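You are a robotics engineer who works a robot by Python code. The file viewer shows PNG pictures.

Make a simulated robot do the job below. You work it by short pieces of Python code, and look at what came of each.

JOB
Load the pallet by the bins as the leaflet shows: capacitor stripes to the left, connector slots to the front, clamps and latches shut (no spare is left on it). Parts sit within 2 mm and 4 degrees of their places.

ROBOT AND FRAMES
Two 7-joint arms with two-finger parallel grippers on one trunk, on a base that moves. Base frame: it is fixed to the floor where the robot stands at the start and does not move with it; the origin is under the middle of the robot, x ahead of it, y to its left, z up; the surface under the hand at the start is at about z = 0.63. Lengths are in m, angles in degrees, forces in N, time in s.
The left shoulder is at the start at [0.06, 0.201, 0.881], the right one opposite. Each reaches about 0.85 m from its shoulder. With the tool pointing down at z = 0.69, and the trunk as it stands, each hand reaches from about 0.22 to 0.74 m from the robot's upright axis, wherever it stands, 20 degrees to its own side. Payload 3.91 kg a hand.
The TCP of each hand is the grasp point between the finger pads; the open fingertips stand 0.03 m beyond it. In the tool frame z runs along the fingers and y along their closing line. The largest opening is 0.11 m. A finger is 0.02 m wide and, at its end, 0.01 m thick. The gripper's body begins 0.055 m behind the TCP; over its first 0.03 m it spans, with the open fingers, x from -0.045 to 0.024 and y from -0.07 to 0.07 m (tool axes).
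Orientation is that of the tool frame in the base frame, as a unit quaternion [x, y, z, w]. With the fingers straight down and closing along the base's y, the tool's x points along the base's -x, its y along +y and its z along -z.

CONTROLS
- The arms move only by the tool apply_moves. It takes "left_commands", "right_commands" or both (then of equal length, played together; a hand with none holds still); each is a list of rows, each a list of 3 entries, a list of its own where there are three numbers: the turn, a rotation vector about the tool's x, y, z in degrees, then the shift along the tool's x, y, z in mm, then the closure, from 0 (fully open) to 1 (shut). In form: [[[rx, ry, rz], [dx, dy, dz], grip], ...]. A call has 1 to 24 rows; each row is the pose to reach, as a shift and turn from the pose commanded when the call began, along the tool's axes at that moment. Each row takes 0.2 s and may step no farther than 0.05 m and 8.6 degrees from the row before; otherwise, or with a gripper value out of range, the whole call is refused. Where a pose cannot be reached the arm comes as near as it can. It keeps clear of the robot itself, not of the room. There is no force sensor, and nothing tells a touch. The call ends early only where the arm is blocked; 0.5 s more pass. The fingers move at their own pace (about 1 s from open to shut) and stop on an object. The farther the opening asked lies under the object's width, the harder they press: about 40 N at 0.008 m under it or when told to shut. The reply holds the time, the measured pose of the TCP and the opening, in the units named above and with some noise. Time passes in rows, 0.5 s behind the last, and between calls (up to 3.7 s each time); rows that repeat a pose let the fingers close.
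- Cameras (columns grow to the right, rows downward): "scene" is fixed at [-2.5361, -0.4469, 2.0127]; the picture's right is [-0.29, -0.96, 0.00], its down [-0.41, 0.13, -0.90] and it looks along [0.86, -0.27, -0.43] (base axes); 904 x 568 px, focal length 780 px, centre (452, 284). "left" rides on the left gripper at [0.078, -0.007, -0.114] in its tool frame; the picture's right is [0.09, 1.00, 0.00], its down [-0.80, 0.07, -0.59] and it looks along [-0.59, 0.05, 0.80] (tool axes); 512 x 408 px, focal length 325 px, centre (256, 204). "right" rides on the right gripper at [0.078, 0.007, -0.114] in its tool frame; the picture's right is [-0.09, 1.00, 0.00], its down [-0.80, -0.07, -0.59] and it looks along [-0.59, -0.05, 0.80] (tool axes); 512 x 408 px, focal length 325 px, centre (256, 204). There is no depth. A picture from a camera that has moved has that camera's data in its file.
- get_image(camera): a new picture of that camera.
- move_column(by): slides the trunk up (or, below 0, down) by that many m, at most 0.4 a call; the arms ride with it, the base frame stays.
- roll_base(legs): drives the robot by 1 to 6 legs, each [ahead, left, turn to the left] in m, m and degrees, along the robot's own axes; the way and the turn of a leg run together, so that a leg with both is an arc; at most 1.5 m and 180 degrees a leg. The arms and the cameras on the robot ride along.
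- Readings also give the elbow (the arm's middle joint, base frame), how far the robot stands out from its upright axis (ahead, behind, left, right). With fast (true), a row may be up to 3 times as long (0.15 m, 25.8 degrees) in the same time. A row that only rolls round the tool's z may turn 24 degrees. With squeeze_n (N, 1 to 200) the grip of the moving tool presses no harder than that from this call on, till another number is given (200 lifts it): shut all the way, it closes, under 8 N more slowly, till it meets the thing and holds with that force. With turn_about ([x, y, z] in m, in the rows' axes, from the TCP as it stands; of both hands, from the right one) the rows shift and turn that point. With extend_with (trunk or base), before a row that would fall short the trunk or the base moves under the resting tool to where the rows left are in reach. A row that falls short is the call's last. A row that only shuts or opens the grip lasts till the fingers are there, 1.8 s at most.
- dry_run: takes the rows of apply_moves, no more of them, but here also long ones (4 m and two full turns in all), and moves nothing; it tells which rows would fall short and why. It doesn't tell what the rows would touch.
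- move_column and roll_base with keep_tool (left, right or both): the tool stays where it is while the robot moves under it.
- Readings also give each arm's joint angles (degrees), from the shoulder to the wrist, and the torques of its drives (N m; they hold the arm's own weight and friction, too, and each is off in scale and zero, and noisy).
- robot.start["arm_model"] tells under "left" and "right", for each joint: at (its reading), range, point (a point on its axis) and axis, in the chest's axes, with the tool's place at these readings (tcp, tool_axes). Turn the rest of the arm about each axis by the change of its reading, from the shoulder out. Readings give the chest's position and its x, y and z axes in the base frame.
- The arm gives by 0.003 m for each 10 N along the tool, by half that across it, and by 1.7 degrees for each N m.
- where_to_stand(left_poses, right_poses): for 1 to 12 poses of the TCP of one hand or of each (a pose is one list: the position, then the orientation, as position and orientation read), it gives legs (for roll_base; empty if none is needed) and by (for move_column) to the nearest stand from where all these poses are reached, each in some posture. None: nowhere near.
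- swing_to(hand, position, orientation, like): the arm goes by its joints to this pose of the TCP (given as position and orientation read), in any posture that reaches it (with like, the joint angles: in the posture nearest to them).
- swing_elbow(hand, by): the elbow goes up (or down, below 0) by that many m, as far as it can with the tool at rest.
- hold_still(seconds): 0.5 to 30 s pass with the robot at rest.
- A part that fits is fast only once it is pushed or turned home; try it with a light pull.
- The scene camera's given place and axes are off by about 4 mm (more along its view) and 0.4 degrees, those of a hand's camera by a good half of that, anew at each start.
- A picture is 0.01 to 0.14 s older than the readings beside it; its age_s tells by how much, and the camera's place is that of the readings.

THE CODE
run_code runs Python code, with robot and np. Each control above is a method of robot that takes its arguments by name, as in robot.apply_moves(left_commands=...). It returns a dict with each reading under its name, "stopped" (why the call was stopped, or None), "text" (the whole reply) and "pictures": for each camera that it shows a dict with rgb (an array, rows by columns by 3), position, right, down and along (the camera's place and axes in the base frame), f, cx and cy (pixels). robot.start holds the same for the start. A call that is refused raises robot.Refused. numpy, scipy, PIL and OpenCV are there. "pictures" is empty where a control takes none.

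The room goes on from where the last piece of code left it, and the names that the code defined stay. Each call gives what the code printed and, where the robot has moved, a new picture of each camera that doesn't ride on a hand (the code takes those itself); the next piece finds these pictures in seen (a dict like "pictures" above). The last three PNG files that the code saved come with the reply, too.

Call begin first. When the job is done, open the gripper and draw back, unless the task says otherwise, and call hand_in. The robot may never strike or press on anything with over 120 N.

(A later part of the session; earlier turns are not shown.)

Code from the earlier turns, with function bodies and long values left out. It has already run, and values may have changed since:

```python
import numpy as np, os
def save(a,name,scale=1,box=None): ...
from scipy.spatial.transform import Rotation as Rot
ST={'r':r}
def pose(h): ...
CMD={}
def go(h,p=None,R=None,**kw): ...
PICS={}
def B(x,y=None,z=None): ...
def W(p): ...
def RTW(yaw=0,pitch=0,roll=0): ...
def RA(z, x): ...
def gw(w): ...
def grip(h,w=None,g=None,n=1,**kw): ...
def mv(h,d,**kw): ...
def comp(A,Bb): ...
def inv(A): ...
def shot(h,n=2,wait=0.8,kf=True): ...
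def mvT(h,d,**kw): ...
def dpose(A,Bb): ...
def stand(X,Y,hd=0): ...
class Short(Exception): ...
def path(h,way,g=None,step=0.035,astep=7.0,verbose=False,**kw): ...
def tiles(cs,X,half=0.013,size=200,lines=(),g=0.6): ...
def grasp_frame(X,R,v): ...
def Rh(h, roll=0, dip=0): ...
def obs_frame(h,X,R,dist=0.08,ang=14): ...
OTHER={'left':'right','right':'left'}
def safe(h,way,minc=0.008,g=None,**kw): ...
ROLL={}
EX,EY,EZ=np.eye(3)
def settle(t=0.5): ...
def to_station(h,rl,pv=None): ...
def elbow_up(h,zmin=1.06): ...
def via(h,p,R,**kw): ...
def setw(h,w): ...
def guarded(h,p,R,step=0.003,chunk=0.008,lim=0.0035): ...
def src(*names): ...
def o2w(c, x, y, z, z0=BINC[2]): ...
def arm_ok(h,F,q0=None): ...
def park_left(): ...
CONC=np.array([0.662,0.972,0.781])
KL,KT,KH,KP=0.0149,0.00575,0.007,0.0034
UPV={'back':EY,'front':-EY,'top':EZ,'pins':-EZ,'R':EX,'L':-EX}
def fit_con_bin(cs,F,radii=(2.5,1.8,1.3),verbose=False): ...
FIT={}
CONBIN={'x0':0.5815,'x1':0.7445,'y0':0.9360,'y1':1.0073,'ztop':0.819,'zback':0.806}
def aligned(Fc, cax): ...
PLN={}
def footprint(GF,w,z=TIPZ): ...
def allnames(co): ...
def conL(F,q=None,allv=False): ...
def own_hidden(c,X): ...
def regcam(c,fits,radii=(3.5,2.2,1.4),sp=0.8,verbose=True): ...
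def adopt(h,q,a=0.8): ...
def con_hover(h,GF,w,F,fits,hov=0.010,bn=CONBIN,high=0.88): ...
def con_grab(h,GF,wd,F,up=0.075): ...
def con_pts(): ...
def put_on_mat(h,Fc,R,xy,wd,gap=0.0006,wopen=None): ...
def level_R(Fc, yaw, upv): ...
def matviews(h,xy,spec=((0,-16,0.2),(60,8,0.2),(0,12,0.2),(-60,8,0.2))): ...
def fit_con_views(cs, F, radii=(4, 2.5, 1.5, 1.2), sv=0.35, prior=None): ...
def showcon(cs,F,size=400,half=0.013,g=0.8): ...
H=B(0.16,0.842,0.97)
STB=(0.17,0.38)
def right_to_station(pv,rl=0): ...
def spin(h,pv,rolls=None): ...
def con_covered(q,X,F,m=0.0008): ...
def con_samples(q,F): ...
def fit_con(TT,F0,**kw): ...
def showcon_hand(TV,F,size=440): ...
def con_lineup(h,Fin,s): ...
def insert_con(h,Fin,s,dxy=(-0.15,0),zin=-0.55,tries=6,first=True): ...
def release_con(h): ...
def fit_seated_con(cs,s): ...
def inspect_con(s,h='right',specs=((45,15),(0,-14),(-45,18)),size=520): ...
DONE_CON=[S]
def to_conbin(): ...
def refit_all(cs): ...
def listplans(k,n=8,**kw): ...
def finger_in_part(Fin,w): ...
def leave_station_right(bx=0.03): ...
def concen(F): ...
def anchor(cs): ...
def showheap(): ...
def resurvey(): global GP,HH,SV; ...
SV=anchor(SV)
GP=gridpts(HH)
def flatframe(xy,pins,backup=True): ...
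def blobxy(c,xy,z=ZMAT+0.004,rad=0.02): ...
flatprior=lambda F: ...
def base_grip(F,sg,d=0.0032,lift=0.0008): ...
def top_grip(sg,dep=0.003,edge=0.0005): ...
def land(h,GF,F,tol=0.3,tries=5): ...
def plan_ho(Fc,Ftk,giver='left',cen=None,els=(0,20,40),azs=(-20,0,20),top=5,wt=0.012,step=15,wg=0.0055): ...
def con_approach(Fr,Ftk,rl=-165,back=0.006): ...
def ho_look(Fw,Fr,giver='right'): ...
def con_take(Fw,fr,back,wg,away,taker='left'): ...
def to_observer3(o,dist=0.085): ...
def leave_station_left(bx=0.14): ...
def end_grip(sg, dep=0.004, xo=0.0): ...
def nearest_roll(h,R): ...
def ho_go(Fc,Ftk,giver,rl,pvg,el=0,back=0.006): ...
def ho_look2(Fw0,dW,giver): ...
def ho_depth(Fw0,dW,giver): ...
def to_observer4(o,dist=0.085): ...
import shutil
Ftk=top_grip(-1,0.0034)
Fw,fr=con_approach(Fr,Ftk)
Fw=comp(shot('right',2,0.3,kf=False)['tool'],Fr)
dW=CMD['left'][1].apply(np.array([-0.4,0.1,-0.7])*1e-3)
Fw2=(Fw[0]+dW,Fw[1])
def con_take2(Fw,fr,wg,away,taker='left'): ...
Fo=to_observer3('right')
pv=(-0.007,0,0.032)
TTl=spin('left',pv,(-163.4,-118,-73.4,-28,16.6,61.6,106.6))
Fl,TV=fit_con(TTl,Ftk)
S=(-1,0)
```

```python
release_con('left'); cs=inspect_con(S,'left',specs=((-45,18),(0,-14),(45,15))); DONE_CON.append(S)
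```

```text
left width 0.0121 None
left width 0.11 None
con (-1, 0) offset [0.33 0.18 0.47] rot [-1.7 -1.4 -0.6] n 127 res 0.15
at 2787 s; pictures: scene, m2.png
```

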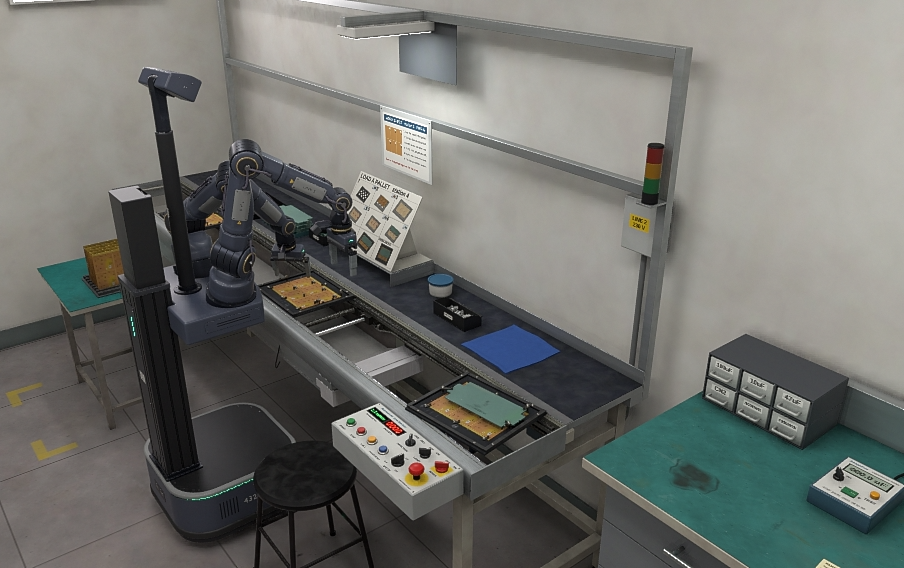

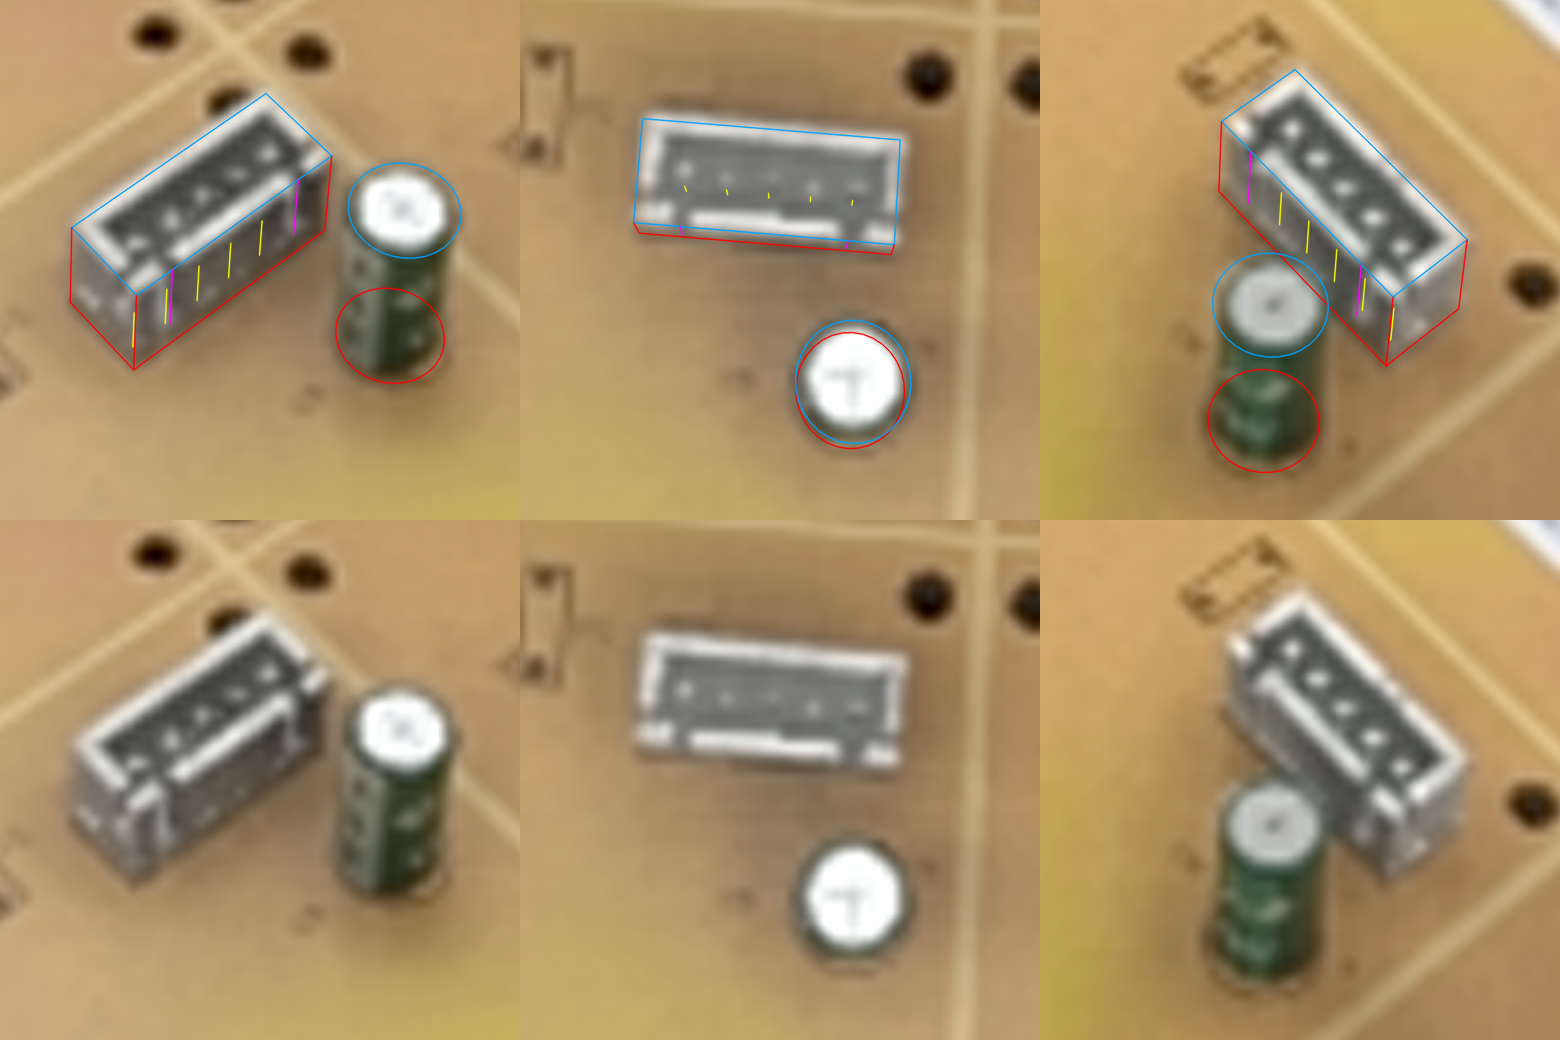

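```python
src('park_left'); mv('left',(0,0,0.08),step=0.02); park_left(); to_conbin(); resurvey()
for k in ('e2','c3','c5','c6','c13','c4','p3','p2'):
    listplans(k,n=3,minclear=-0.001,gap=0.003)
```

```text
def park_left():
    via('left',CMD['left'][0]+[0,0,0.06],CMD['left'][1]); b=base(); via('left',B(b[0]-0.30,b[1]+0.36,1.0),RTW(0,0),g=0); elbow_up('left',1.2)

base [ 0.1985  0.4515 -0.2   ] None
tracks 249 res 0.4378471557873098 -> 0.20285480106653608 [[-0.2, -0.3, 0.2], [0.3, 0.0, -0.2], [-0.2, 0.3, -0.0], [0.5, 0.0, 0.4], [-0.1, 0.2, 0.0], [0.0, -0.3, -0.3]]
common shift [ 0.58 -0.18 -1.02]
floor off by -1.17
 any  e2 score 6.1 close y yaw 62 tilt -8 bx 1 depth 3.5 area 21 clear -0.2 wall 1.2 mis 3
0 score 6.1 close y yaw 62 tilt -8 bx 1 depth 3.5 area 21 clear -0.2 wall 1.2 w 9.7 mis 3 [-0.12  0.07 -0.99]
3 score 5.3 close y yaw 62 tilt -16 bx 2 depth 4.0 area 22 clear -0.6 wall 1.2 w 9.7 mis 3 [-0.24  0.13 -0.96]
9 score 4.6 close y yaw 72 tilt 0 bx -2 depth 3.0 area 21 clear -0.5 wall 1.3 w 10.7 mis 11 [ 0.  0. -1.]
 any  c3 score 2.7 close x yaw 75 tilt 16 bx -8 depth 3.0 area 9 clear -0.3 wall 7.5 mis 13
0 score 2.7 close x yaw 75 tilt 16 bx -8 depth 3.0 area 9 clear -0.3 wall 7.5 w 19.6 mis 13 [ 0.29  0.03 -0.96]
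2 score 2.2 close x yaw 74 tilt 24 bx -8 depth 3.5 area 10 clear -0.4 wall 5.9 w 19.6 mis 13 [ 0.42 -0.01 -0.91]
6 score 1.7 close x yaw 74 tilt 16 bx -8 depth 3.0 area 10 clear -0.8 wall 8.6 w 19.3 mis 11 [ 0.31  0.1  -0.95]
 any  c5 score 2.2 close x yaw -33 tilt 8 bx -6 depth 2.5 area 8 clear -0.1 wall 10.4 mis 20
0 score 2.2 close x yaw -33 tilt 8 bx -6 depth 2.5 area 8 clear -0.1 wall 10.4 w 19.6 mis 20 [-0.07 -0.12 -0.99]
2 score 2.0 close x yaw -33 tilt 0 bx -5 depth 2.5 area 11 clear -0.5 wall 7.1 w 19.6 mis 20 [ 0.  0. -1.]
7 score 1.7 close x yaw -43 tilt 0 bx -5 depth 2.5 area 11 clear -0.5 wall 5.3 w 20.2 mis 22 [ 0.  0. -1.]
at 2815 s; pictures: scene, m.png
```

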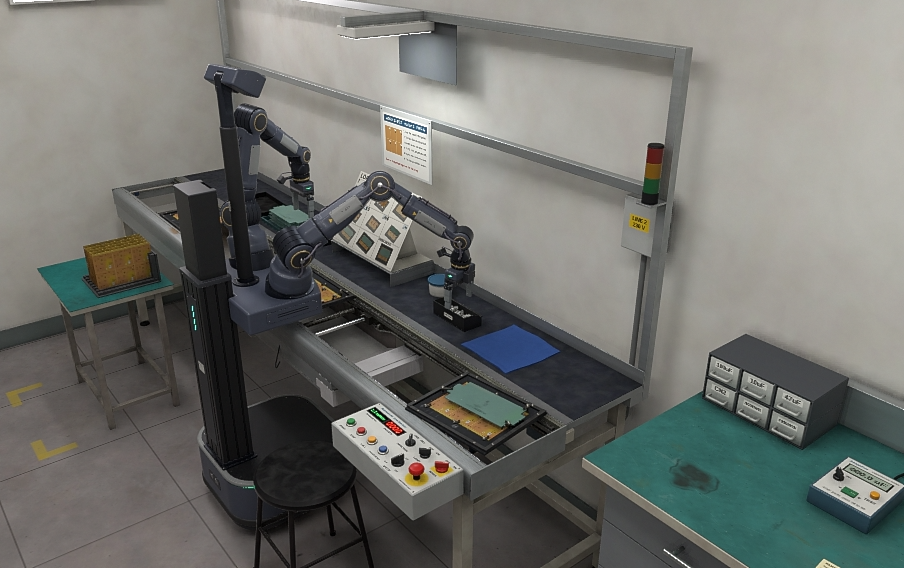

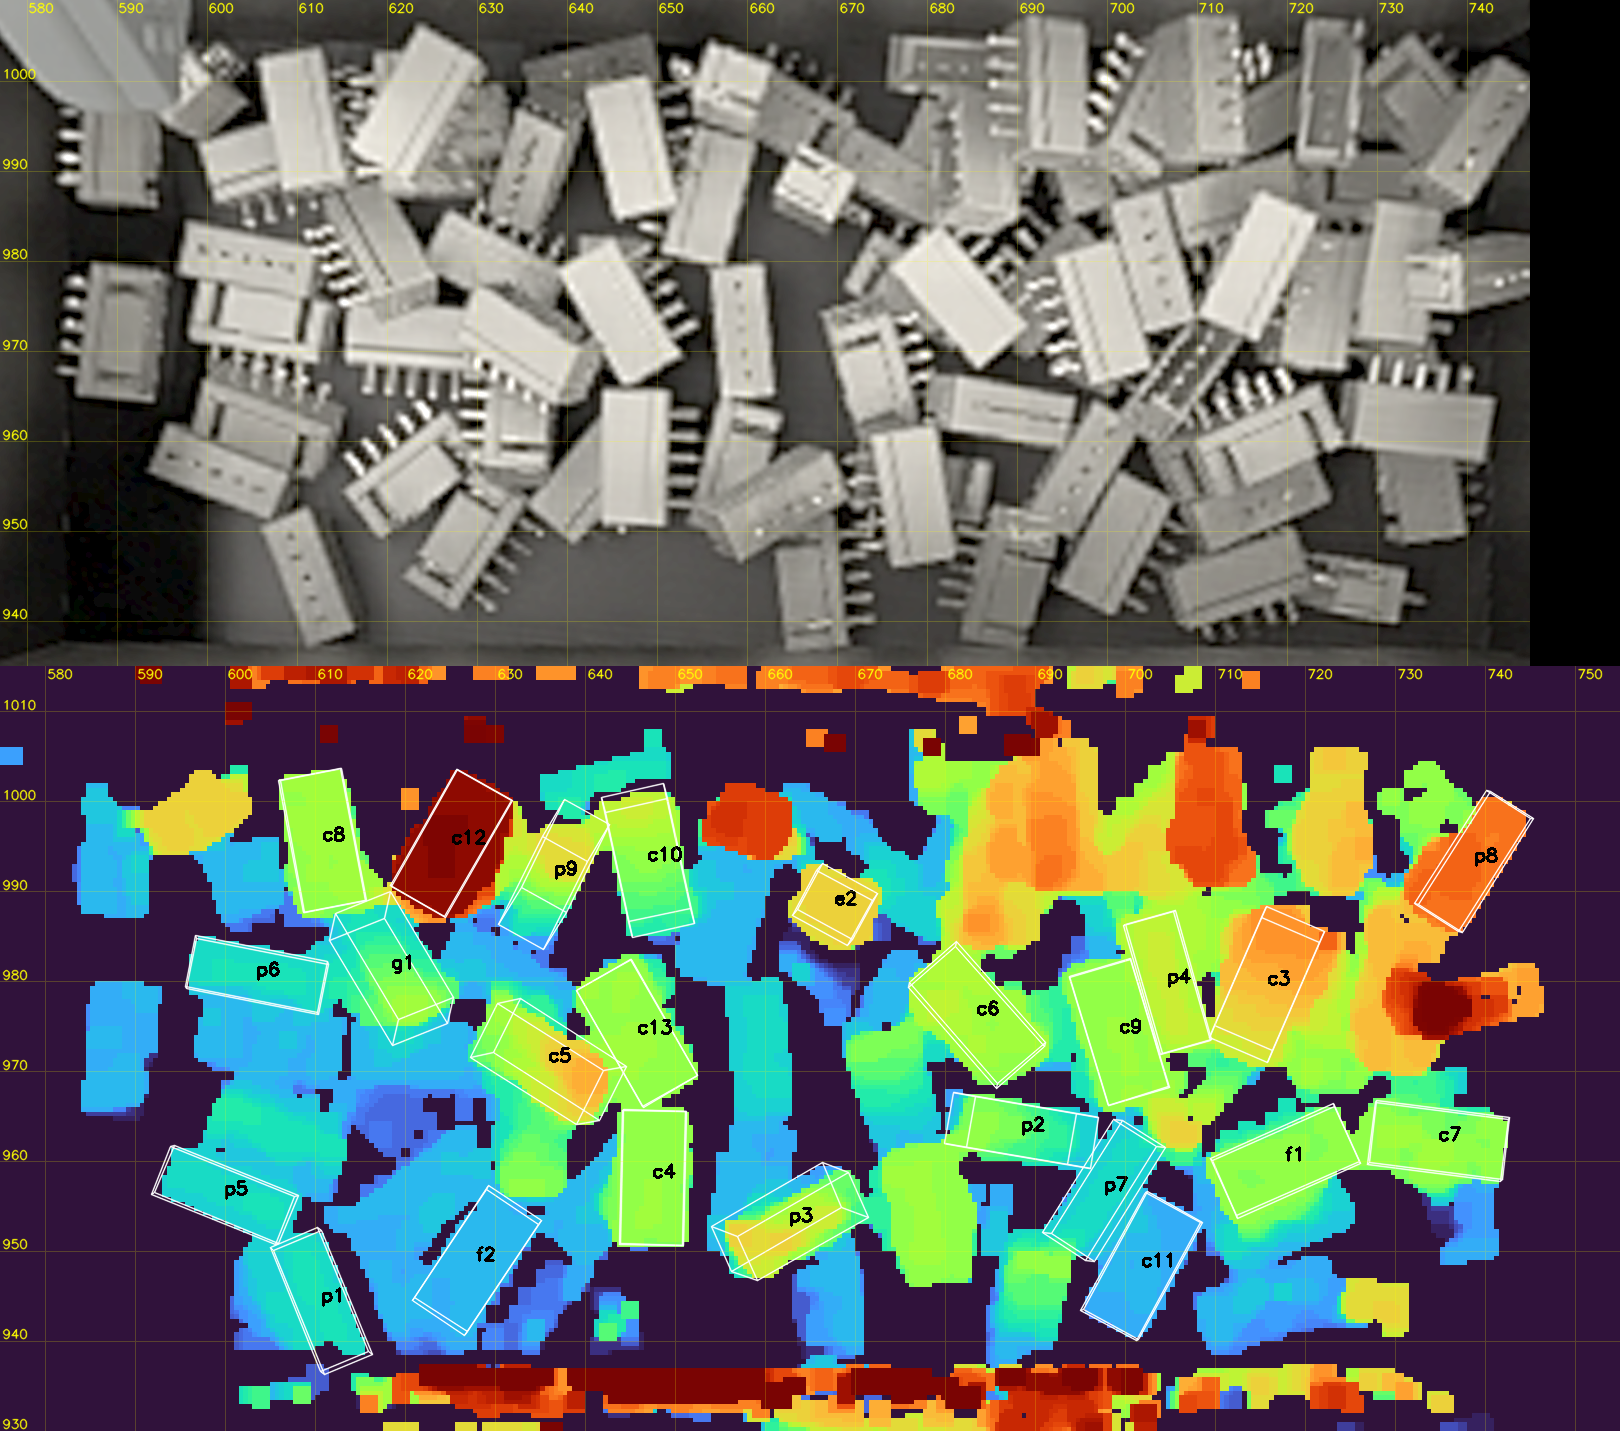

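```python
print(UPV); print(CONBIN); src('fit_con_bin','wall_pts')
m=(np.abs(GP[:,0]-0.735)<0.003)&(np.abs(GP[:,1]-0.9775)<0.002); print(np.percentile(GP[m,2],[10,50,90]))
X=B(0.735,0.978,0.788); X2=B(0.668,0.989,0.783)
save(np.vstack([tiles(SV,X,0.016,300,g=0.9),tiles(SV,X2,0.016,300,g=0.9)]),'m.png')
```

```text
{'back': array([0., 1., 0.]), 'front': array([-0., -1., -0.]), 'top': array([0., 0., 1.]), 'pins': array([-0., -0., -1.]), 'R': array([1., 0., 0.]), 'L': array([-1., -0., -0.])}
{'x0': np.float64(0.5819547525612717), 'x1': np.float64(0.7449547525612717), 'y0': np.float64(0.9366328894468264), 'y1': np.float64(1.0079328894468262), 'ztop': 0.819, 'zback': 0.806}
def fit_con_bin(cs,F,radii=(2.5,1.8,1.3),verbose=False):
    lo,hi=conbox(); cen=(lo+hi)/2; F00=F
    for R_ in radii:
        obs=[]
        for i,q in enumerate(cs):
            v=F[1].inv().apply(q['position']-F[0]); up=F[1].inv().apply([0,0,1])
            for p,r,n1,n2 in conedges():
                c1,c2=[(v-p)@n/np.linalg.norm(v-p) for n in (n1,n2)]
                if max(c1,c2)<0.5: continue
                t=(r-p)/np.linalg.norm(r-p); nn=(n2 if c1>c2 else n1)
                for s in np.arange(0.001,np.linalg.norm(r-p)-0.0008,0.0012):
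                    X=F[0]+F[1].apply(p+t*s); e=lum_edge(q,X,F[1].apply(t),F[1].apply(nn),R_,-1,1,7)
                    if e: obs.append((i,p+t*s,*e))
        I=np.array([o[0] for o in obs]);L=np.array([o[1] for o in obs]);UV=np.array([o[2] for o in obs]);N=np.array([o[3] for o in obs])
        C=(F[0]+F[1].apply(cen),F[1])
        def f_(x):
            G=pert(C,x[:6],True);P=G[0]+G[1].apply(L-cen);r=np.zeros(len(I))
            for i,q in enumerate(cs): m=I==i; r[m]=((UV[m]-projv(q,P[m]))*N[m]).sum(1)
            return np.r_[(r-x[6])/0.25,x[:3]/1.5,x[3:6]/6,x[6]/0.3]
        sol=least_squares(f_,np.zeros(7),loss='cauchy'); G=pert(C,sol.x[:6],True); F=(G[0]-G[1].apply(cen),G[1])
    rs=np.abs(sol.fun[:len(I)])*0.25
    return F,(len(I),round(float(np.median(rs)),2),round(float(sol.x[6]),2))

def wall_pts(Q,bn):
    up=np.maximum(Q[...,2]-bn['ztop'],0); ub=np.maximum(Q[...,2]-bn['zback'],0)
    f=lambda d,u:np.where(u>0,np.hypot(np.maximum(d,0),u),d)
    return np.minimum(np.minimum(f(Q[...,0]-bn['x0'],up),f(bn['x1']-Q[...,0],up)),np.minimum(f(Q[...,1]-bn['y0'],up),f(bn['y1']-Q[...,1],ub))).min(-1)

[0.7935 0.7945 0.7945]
at 2815 s; pictures: m.png
```

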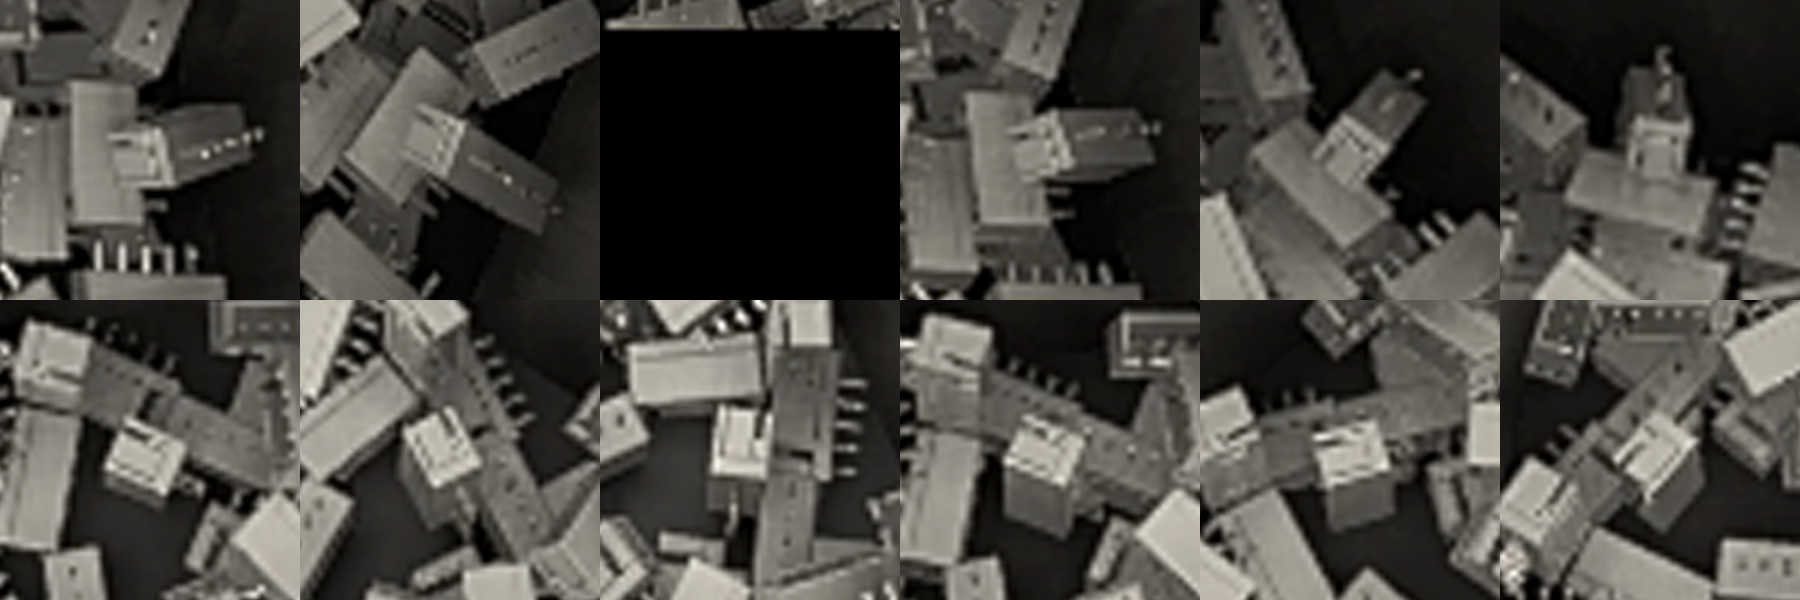

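```python
cands=[]
for a in (30,38,46):
  for psi in (0,8,15):
    for zc in (0.7905,0.7925):
        Rz=Rot.from_euler('z',psi,degrees=True); ca,sa=np.cos(np.radians(a)),np.sin(np.radians(a))
        R=RA(Rz.apply((-ca,0,-sa)),Rz.apply((sa,0,-ca)))
        c=o2w(SV[0],0.7363,0.9778,zc,z0=CONC[2]); F0=(c-R.apply([-KL/2,0,KH/2]),R)
        try: F1,q=fit_con_bin([SV[i] for i in (0,1,3,4,5)],F0)
        except Exception as ex: continue
        cands.append((q,F1)); print(a,psi,zc,q,(W(F1[0])*1e3).round(1),W(F1[1].apply(EZ)).round(2),W(F1[1].apply(EY)).round(2))
cands.sort(key=lambda t:-t[0][0]/(t[0][1]+0.1)); F=cands[0][1]
save(showcon([SV[i] for i in (0,1,3,4,5)],F,size=360),'m.png')
```

```text
30 0 0.7905 (163, 0.1, 0.1) [740.3 977.9 790.7] [-0.58  0.07 -0.81] [ 0.11 -0.98 -0.16]
30 0 0.7925 (163, 0.1, 0.1) [740.3 977.9 790.7] [-0.58  0.07 -0.81] [ 0.11 -0.98 -0.16]
30 8 0.7905 (163, 0.1, 0.1) [740.3 977.9 790.7] [-0.58  0.07 -0.81] [ 0.11 -0.98 -0.17]
30 8 0.7925 (163, 0.1, 0.1) [740.3 977.9 790.7] [-0.58  0.07 -0.81] [ 0.11 -0.98 -0.16]
30 15 0.7905 (163, 0.11, 0.1) [740.3 977.9 790.7] [-0.58  0.07 -0.81] [ 0.11 -0.98 -0.17]
30 15 0.7925 (163, 0.11, 0.1) [740.3 977.9 790.7] [-0.58  0.07 -0.81] [ 0.11 -0.98 -0.17]
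38 0 0.7905 (163, 0.11, 0.1) [740.3 977.9 790.7] [-0.58  0.07 -0.81] [ 0.11 -0.98 -0.17]
38 0 0.7925 (163, 0.11, 0.1) [740.3 977.9 790.7] [-0.58  0.07 -0.81] [ 0.11 -0.98 -0.17]
38 8 0.7905 (163, 0.11, 0.1) [740.3 977.9 790.7] [-0.58  0.07 -0.81] [ 0.11 -0.98 -0.16]
38 8 0.7925 (163, 0.11, 0.1) [740.3 977.9 790.7] [-0.58  0.07 -0.81] [ 0.11 -0.98 -0.17]
38 15 0.7905 (163, 0.11, 0.1) [740.3 977.9 790.7] [-0.58  0.07 -0.81] [ 0.11 -0.98 -0.17]
38 15 0.7925 (163, 0.11, 0.1) [740.3 977.9 790.7] [-0.58  0.07 -0.81] [ 0.11 -0.98 -0.17]
46 0 0.7905 (163, 0.12, 0.11) [740.4 977.9 790.6] [-0.57  0.07 -0.82] [ 0.11 -0.98 -0.16]
46 0 0.7925 (180, 0.11, 0.13) [740.7 977.7 791.5] [-0.48  0.1  -0.87] [ 0.1  -0.98 -0.16]
46 8 0.7905 (162, 0.11, 0.11) [740.4 977.9 790.6] [-0.58  0.07 -0.81] [ 0.11 -0.98 -0.16]
46 8 0.7925 (162, 0.11, 0.1) [740.4 977.9 790.6] [-0.58  0.07 -0.81] [ 0.11 -0.98 -0.16]
46 15 0.7905 (163, 0.1, 0.1) [740.3 977.9 790.7] [-0.58  0.07 -0.81] [ 0.11 -0.98 -0.16]
46 15 0.7925 (163, 0.11, 0.1) [740.3 977.9 790.7] [-0.58  0.07 -0.81] [ 0.11 -0.98 -0.17]
at 2815 s; pictures: m.png
```

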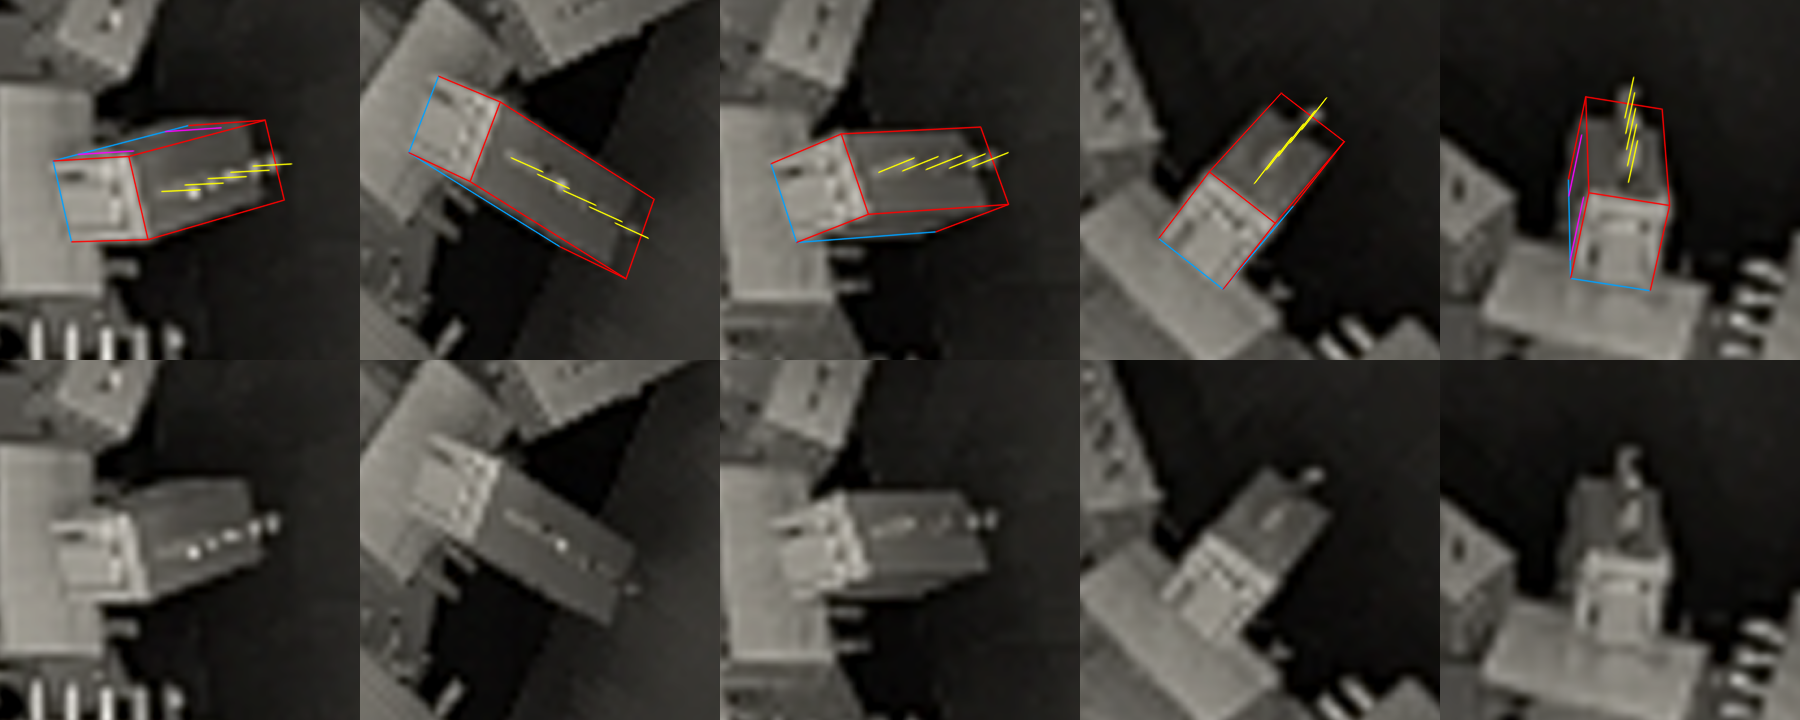

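```python
F=cands[2][1]; FIT['e3']=F
save(showcon([SV[i] for i in (0,1,3,4,5)],F,size=360),'m.png')
listplans('e3',n=10,minclear=-0.0005,gap=0.004)
```

```text
any  e3 score 12.9 close y yaw 96 tilt 0 bx 11 depth 5.5 area 21 clear 1.5 wall 3.5 mis 0
0 score 12.9 close y yaw 96 tilt 0 bx 11 depth 5.5 area 21 clear 1.5 wall 3.5 w 9.8 mis 0 [-0.02  0.16 -0.99]
1 score 12.9 close y yaw -84 tilt 0 bx -11 depth 5.5 area 21 clear 1.5 wall 3.5 w 9.8 mis 0 [-0.02  0.16 -0.99]
8 score 12.4 close y yaw 96 tilt 0 bx 10 depth 5.5 area 24 clear 1.1 wall 2.8 w 10.4 mis 3 [-0.01  0.12 -0.99]
9 score 12.4 close y yaw -84 tilt 0 bx -10 depth 5.5 area 24 clear 1.1 wall 2.8 w 10.4 mis 3 [-0.01  0.12 -0.99]
16 score 12.0 close y yaw 96 tilt 0 bx 10 depth 5.0 area 21 clear 1.1 wall 2.9 w 11.1 mis 5 [-0.01  0.07 -1.  ]
17 score 12.0 close y yaw -84 tilt 0 bx -10 depth 5.0 area 21 clear 1.1 wall 2.9 w 11.1 mis 5 [-0.01  0.07 -1.  ]
22 score 11.8 close y yaw 86 tilt 0 bx 8 depth 5.0 area 25 clear 2.3 wall 3.0 w 12.5 mis 10 [ 0.01  0.16 -0.99]
40 score 11.7 close y yaw 85 tilt 8 bx 7 depth 5.0 area 26 clear 1.2 wall 3.3 w 12.5 mis 10 [ 0.15  0.15 -0.98]
51 score 11.6 close y yaw 86 tilt 0 bx 9 depth 5.0 area 23 clear 1.3 wall 3.6 w 12.7 mis 11 [ 0.    0.07 -1.  ]
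61 score 11.3 close y yaw 95 tilt 8 bx 8 depth 4.5 area 20 clear 0.9 wall 3.6 w 9.8 mis 0 [ 0.12  0.17 -0.98]
at 2815 s; pictures: m.png
```

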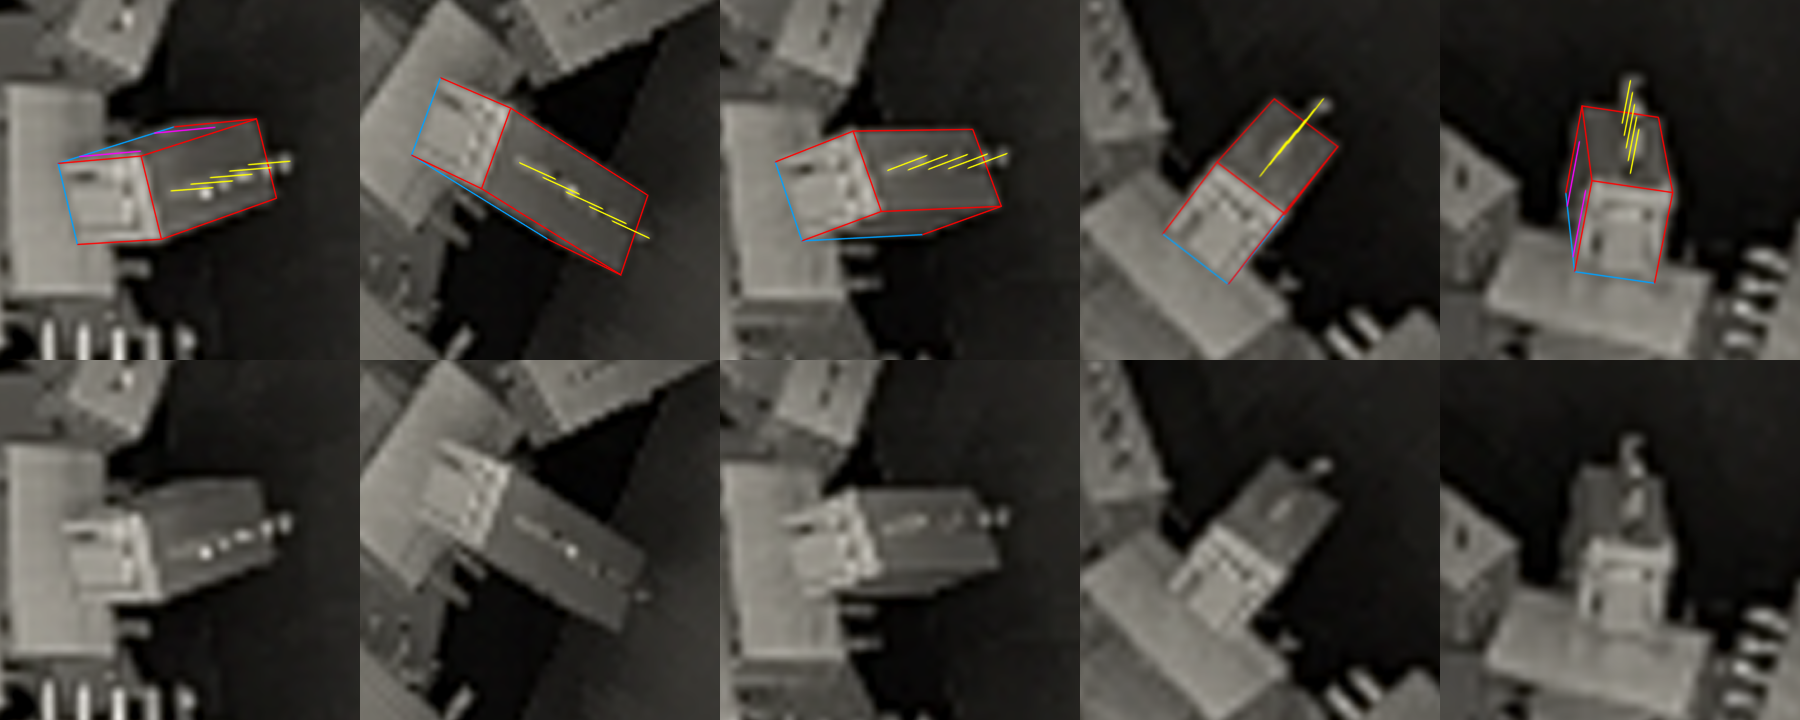

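```python
K_='e3'
for i in (0,1): print(arm_ok('right',PLN[K_][0][i][9]))
r=PLN[K_][0][1]; GF,w=r[9],r[10]
con_hover('right',GF,w,F,list(FIT.values()))
```

```text
(np.True_, np.float64(54.80625744269398), array([0.6533, 0.6934, 1.1959]), array([  46.7369,   51.3307,   17.8171,   67.0849,  -31.7089,   47.5216, -117.1937]))
(np.True_, np.float64(63.017507441689965), array([0.5513, 0.7746, 1.2147]), array([ 18.9459,  54.9825, -36.0899,  67.0645,  27.287 ,  46.5622,  29.3161]))
reach True 63 [ 19.  55. -36.  67.  27.  47.  29.] wall 3.5
right width 0.0086 None
regcam n 324 res 0.11 shift [ 0.47 -0.13  0.01]
regcam n 284 res 0.14 shift [-0.38 -0.44 -0.08]
at 2824 s; pictures: scene, m.png
```

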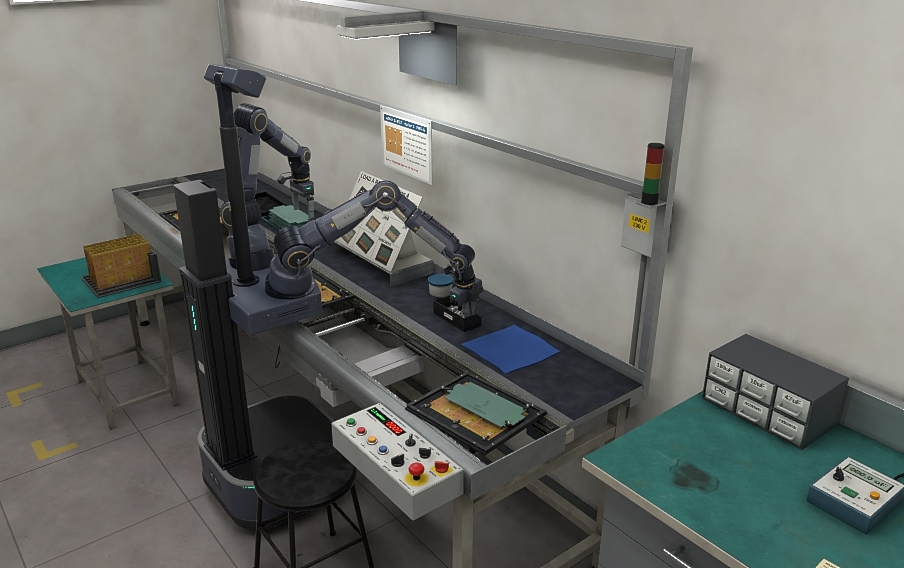

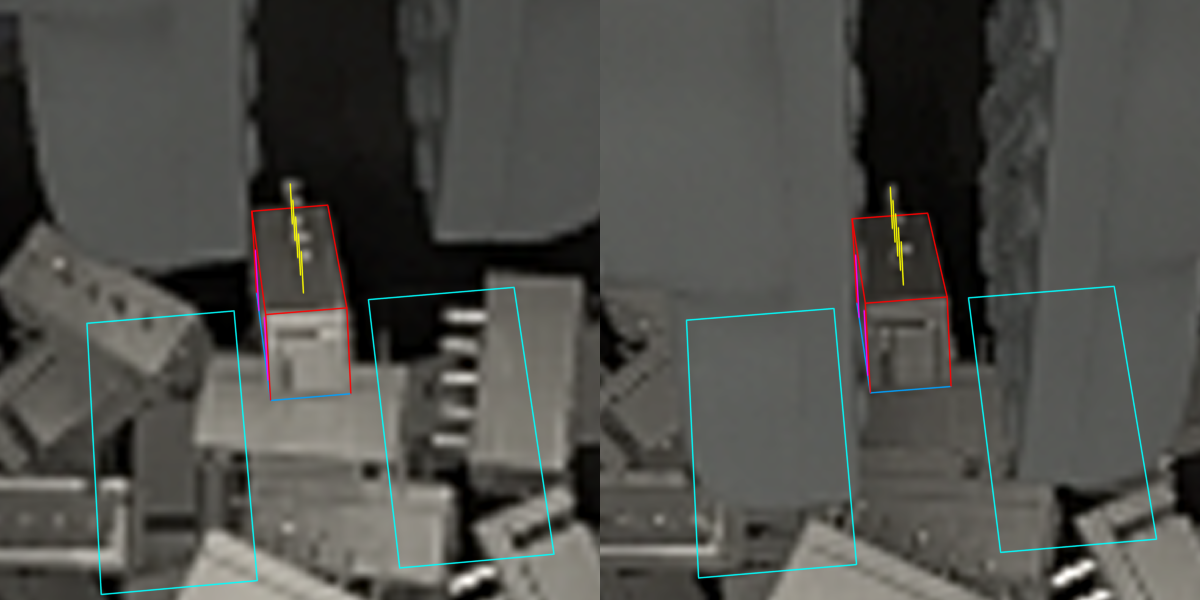

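```python
h='right'; a=GF[1].apply([0,0,-1]); guarded(h,GF[0],GF[1],0.002,0.005); settle(); print('at depth err',dpose(pose(h),CMD[h]).round(1),ST['r'][h+'_joint torques']); PICS['down']=shot(h,1,0.5,kf=False)
grip(h,KT-0.0018,squeeze_n=9); settle(0.8); PICS['gripped']=shot(h,1,0.5,kf=False)
go(h,GF[0]+B(-0.002,0,0.005),GF[1],step=0.002); go(h,GF[0]+B(-0.005,0,0.012),GF[1],step=0.003); PICS['up']=shot(h,1,0.5,kf=False)
go(h,GF[0]+B(-0.012,-0.008,0.075),GF[1],step=0.012); c=shot(h,2,0.5); print('lifted width',c['w']); PICS['lifted']=c
Fc=comp(inv(GF),F); o=[]
for k in ('down','gripped','up','lifted'):
    Fw=comp(PICS[k]['tool'],Fc); o.append(tiles([PICS[k]],Fw[0]+Fw[1].apply([0,0,KH/2]),0.018,420,conL(Fw,PICS[k]) if k in('down','lifted') else (),g=0.9))
save(np.hstack(o),'m.png'); Fc=aligned(Fc,'y'); print((Fc[0]*1e3).round(1),Fc[1].as_matrix().round(2))
```

```text
at depth err [ 0.7 -0.8 -0.2 -0.1  0.1 -0.1] [-8.32, -20.1, -2.35, -6.67, 0.1, -0.21, -0.09]
right width 0.0051 None
lifted width 0.0054
[-13.   0.  28.] [[-0.83 -0.    0.56]
 [-0.   -1.   -0.  ]
 [ 0.56 -0.    0.83]]
at 2834 s; pictures: scene, m.png
```

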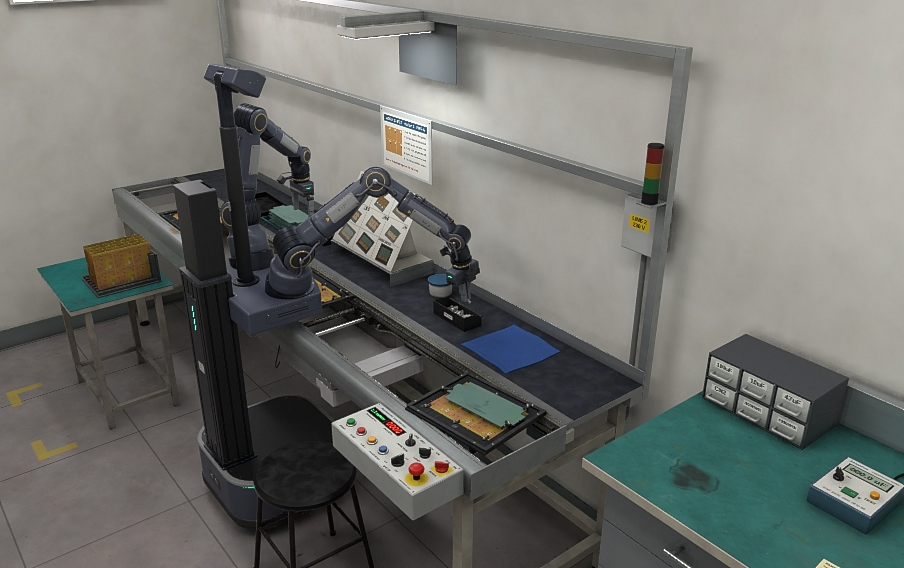

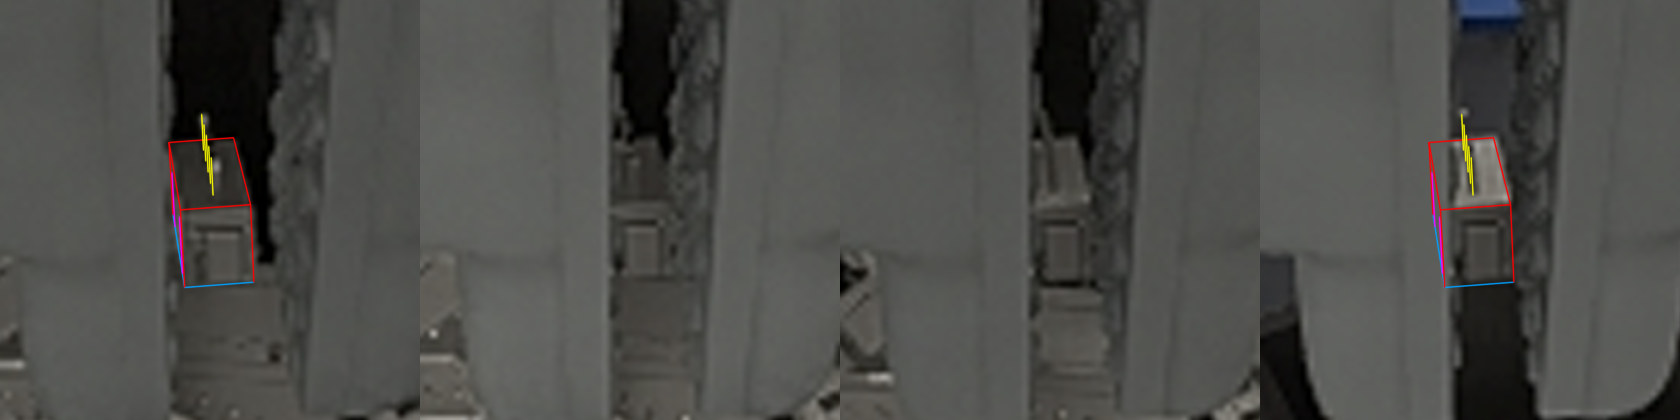

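```python
del FIT['e3']
setw('left',0.014)
pv=(-0.010,0,0.030)
def right_to_station(pv,rl=0,dist=0.085,ang=14):
    p=CMD['right'][0]; via('right',p+[0,0,max(0.0,0.97-p[2])+0.001],CMD['right'][1],step=0.02)
    via('right',B(0.45,0.86,0.98),RTW(30,0),step=0.025,astep=6); stand(*STB)
    safe('right',[grasp_frame(H+B(0.1,0,0),Rh('right',0,30),pv),grasp_frame(H,Rh('right',rl),pv)],step=0.025,astep=6); ROLL['right']=rl; elbow_up('right')
    Fo=obs_frame('left',H,RTW(0,1),dist,ang); safe('left',[(Fo[0]+B(-0.15,-0.05,0.05),Fo[1]),Fo],g=gw(0.014))
right_to_station(pv)
TTb=spin('right',pv)
Fr,TV=fit_con(TTb,Fc); save(showcon_hand(TV,Fr),'m.png')
Ftk=end_grip(-1,0.004); res=plan_ho(Fr,Ftk,giver='right',els=(0,20,40),azs=(0,),top=8)
```

```text
left width 0.0134 None
base [ 0.1688  0.3829 -0.1   ] None
{'fs': (11, 0.14), 'ft': (30, 0.24), 'ld': (31, 0.1), 'fi': (48, 0.17), 'cs': (286, 0.06)} bias [ 1.8   0.12  0.   -0.57] shift [[-0.75, 0.08], [-0.71, 0.06], [-0.57, -0.19], [-1.08, -0.18], [-0.75, 0.19], [-0.23, -0.72], [-0.73, -0.51]]
origin [-13.21  -0.03  27.91] axis [ 0.5744 -0.0045  0.8186] x [-0.819 -0.005  0.574] lead tips [-15.22  -0.01  25.05]
hand gap 4.9 4.9
score 43.0 el 0 az 0 roll -105 margins 51 56 elbows 1.19 1.27 env 0.101 giver z [-0.57 -0.22 -0.79] x [ 0.82 -0.15 -0.56] [ 32.  57.  28. 101.  54.  60.  51.] [ 12.  46.  35.  90.  -7.  59. -63.]
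score 43.0 el 0 az 0 roll -90 margins 51 52 elbows 1.18 1.29 env 0.095 giver z [-0.57 -0.01 -0.82] x [ 0.82  0.   -0.57] [ 33.  58.  31. 101.  52.  59.  37.] [ 14.  40.  39. 100. -13.  43. -65.]
score 43.0 el 0 az 0 roll -75 margins 51 41 elbows 1.17 1.30 env 0.093 giver z [-0.57  0.21 -0.79] x [ 0.82  0.15 -0.55] [ 35.  58.  32. 101.  50.  58.  23.] [ 16.  35.  40. 111. -23.  26. -63.]
score 43.0 el 0 az 0 roll -60 margins 51 32 elbows 1.17 1.33 env 0.097 giver z [-0.57  0.4  -0.71] x [ 0.82  0.29 -0.5 ] [ 36.  59.  34. 101.  48.  57.  10.] [ 10.  30.  31. 120. -40.   6. -52.]
score 42.0 el 20 az 0 roll -105 margins 48 60 elbows 1.28 1.20 env 0.108 giver z [-0.81 -0.22 -0.54] x [ 0.58 -0.15 -0.8 ] [ 17.  42.  15. 104.  52.  54.  61.] [ 29.  55.  49.  92.  -2.  54. -76.]
score 42.0 el 20 az 0 roll -90 margins 48 49 elbows 1.27 1.20 env 0.110 giver z [-0.82 -0.01 -0.57] x [ 0.57  0.   -0.82] [ 20.  43.  19. 104.  49.  52.  48.] [ 35.  53.  56. 103. -11.  37. -77.]
score 42.0 el 20 az 0 roll -75 margins 48 38 elbows 1.26 1.20 env 0.108 giver z [-0.81  0.21 -0.55] x [ 0.58  0.15 -0.8 ] [ 22.  44.  23. 104.  47.  51.  35.] [ 41.  52.  60. 114. -26.  20. -71.]
score 42.0 el 20 az 0 roll -60 margins 49 29 elbows 1.26 1.23 env 0.111 giver z [-0.78  0.4  -0.47] x [ 0.6   0.29 -0.75] [ 24.  44.  26. 103.  44.  49.  22.] [ 37.  46.  51. 123. -52.  -4. -51.]
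at 2870 s; pictures: scene, m.png
```

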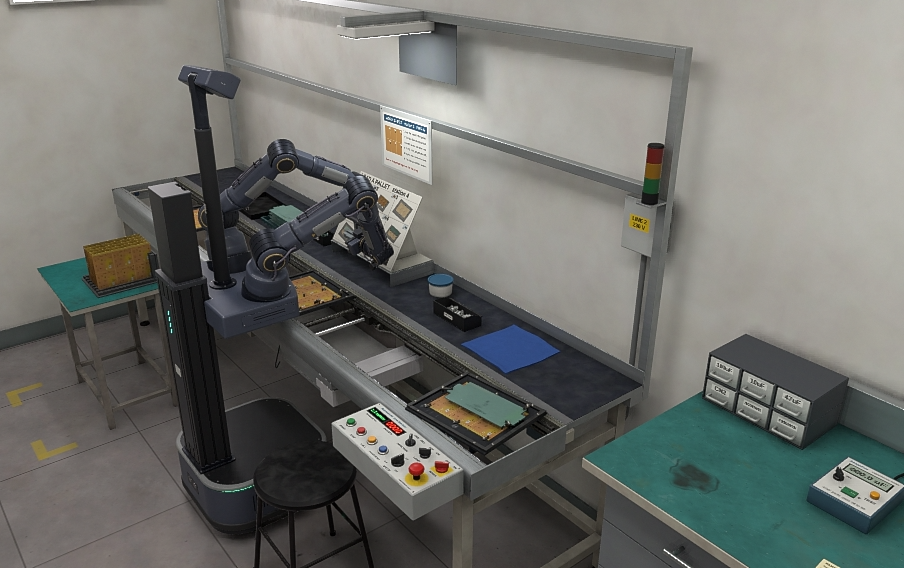

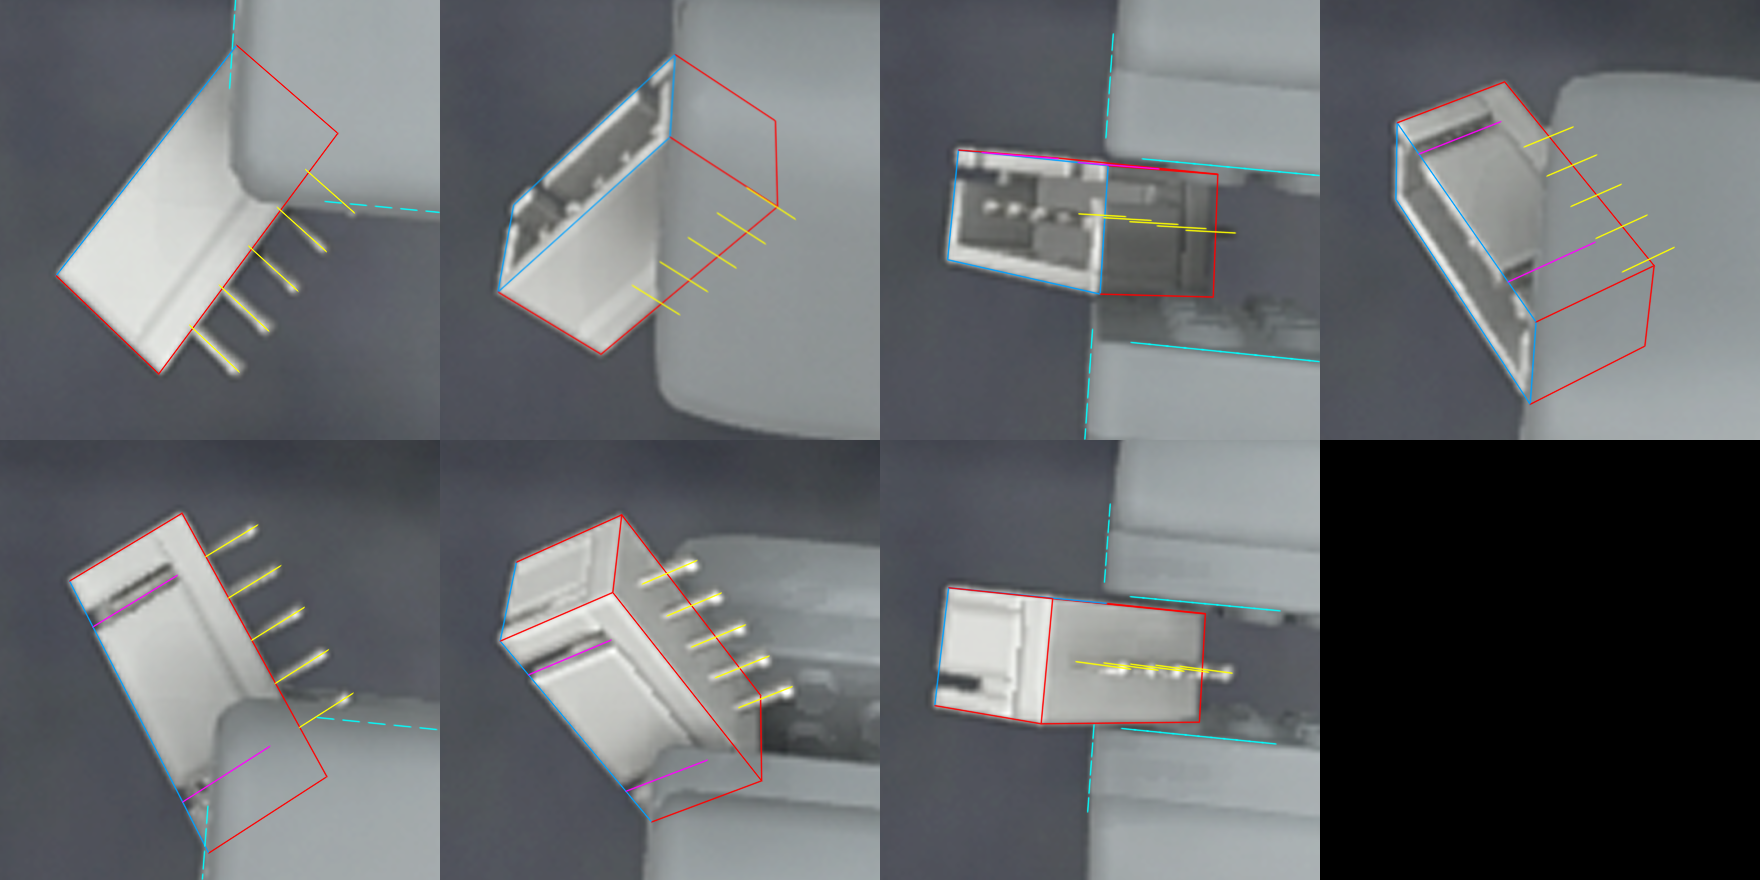

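```python
Fw,fr=ho_go(Fr,Ftk,'right',-90,pv,back=0.008)
Fw=comp(shot('right',2,0.3,kf=False)['tool'],Fr); dW=np.zeros(3)
ho_look2(Fw,dW,'right'); shutil.copy('m.png','m2.png')
setw('left',0.046); ho_depth(Fw,dW,'right')
```

```text
giver roll -90 dip 45 rest 10
left width 0.0096 None
[-28.4, 35.3, -20.2, 100.7, 36.0, 48.3, -103.5]
left width 0.0456 None
giver ray in taker axes [-0.36 -0.19 -0.91] [array([-0.02, -1.64]), array([-1.74,  0.14]), array([0.37, 0.62])] px per tile px 0.0935
at 2888 s; pictures: scene, m2.png, m.png
```

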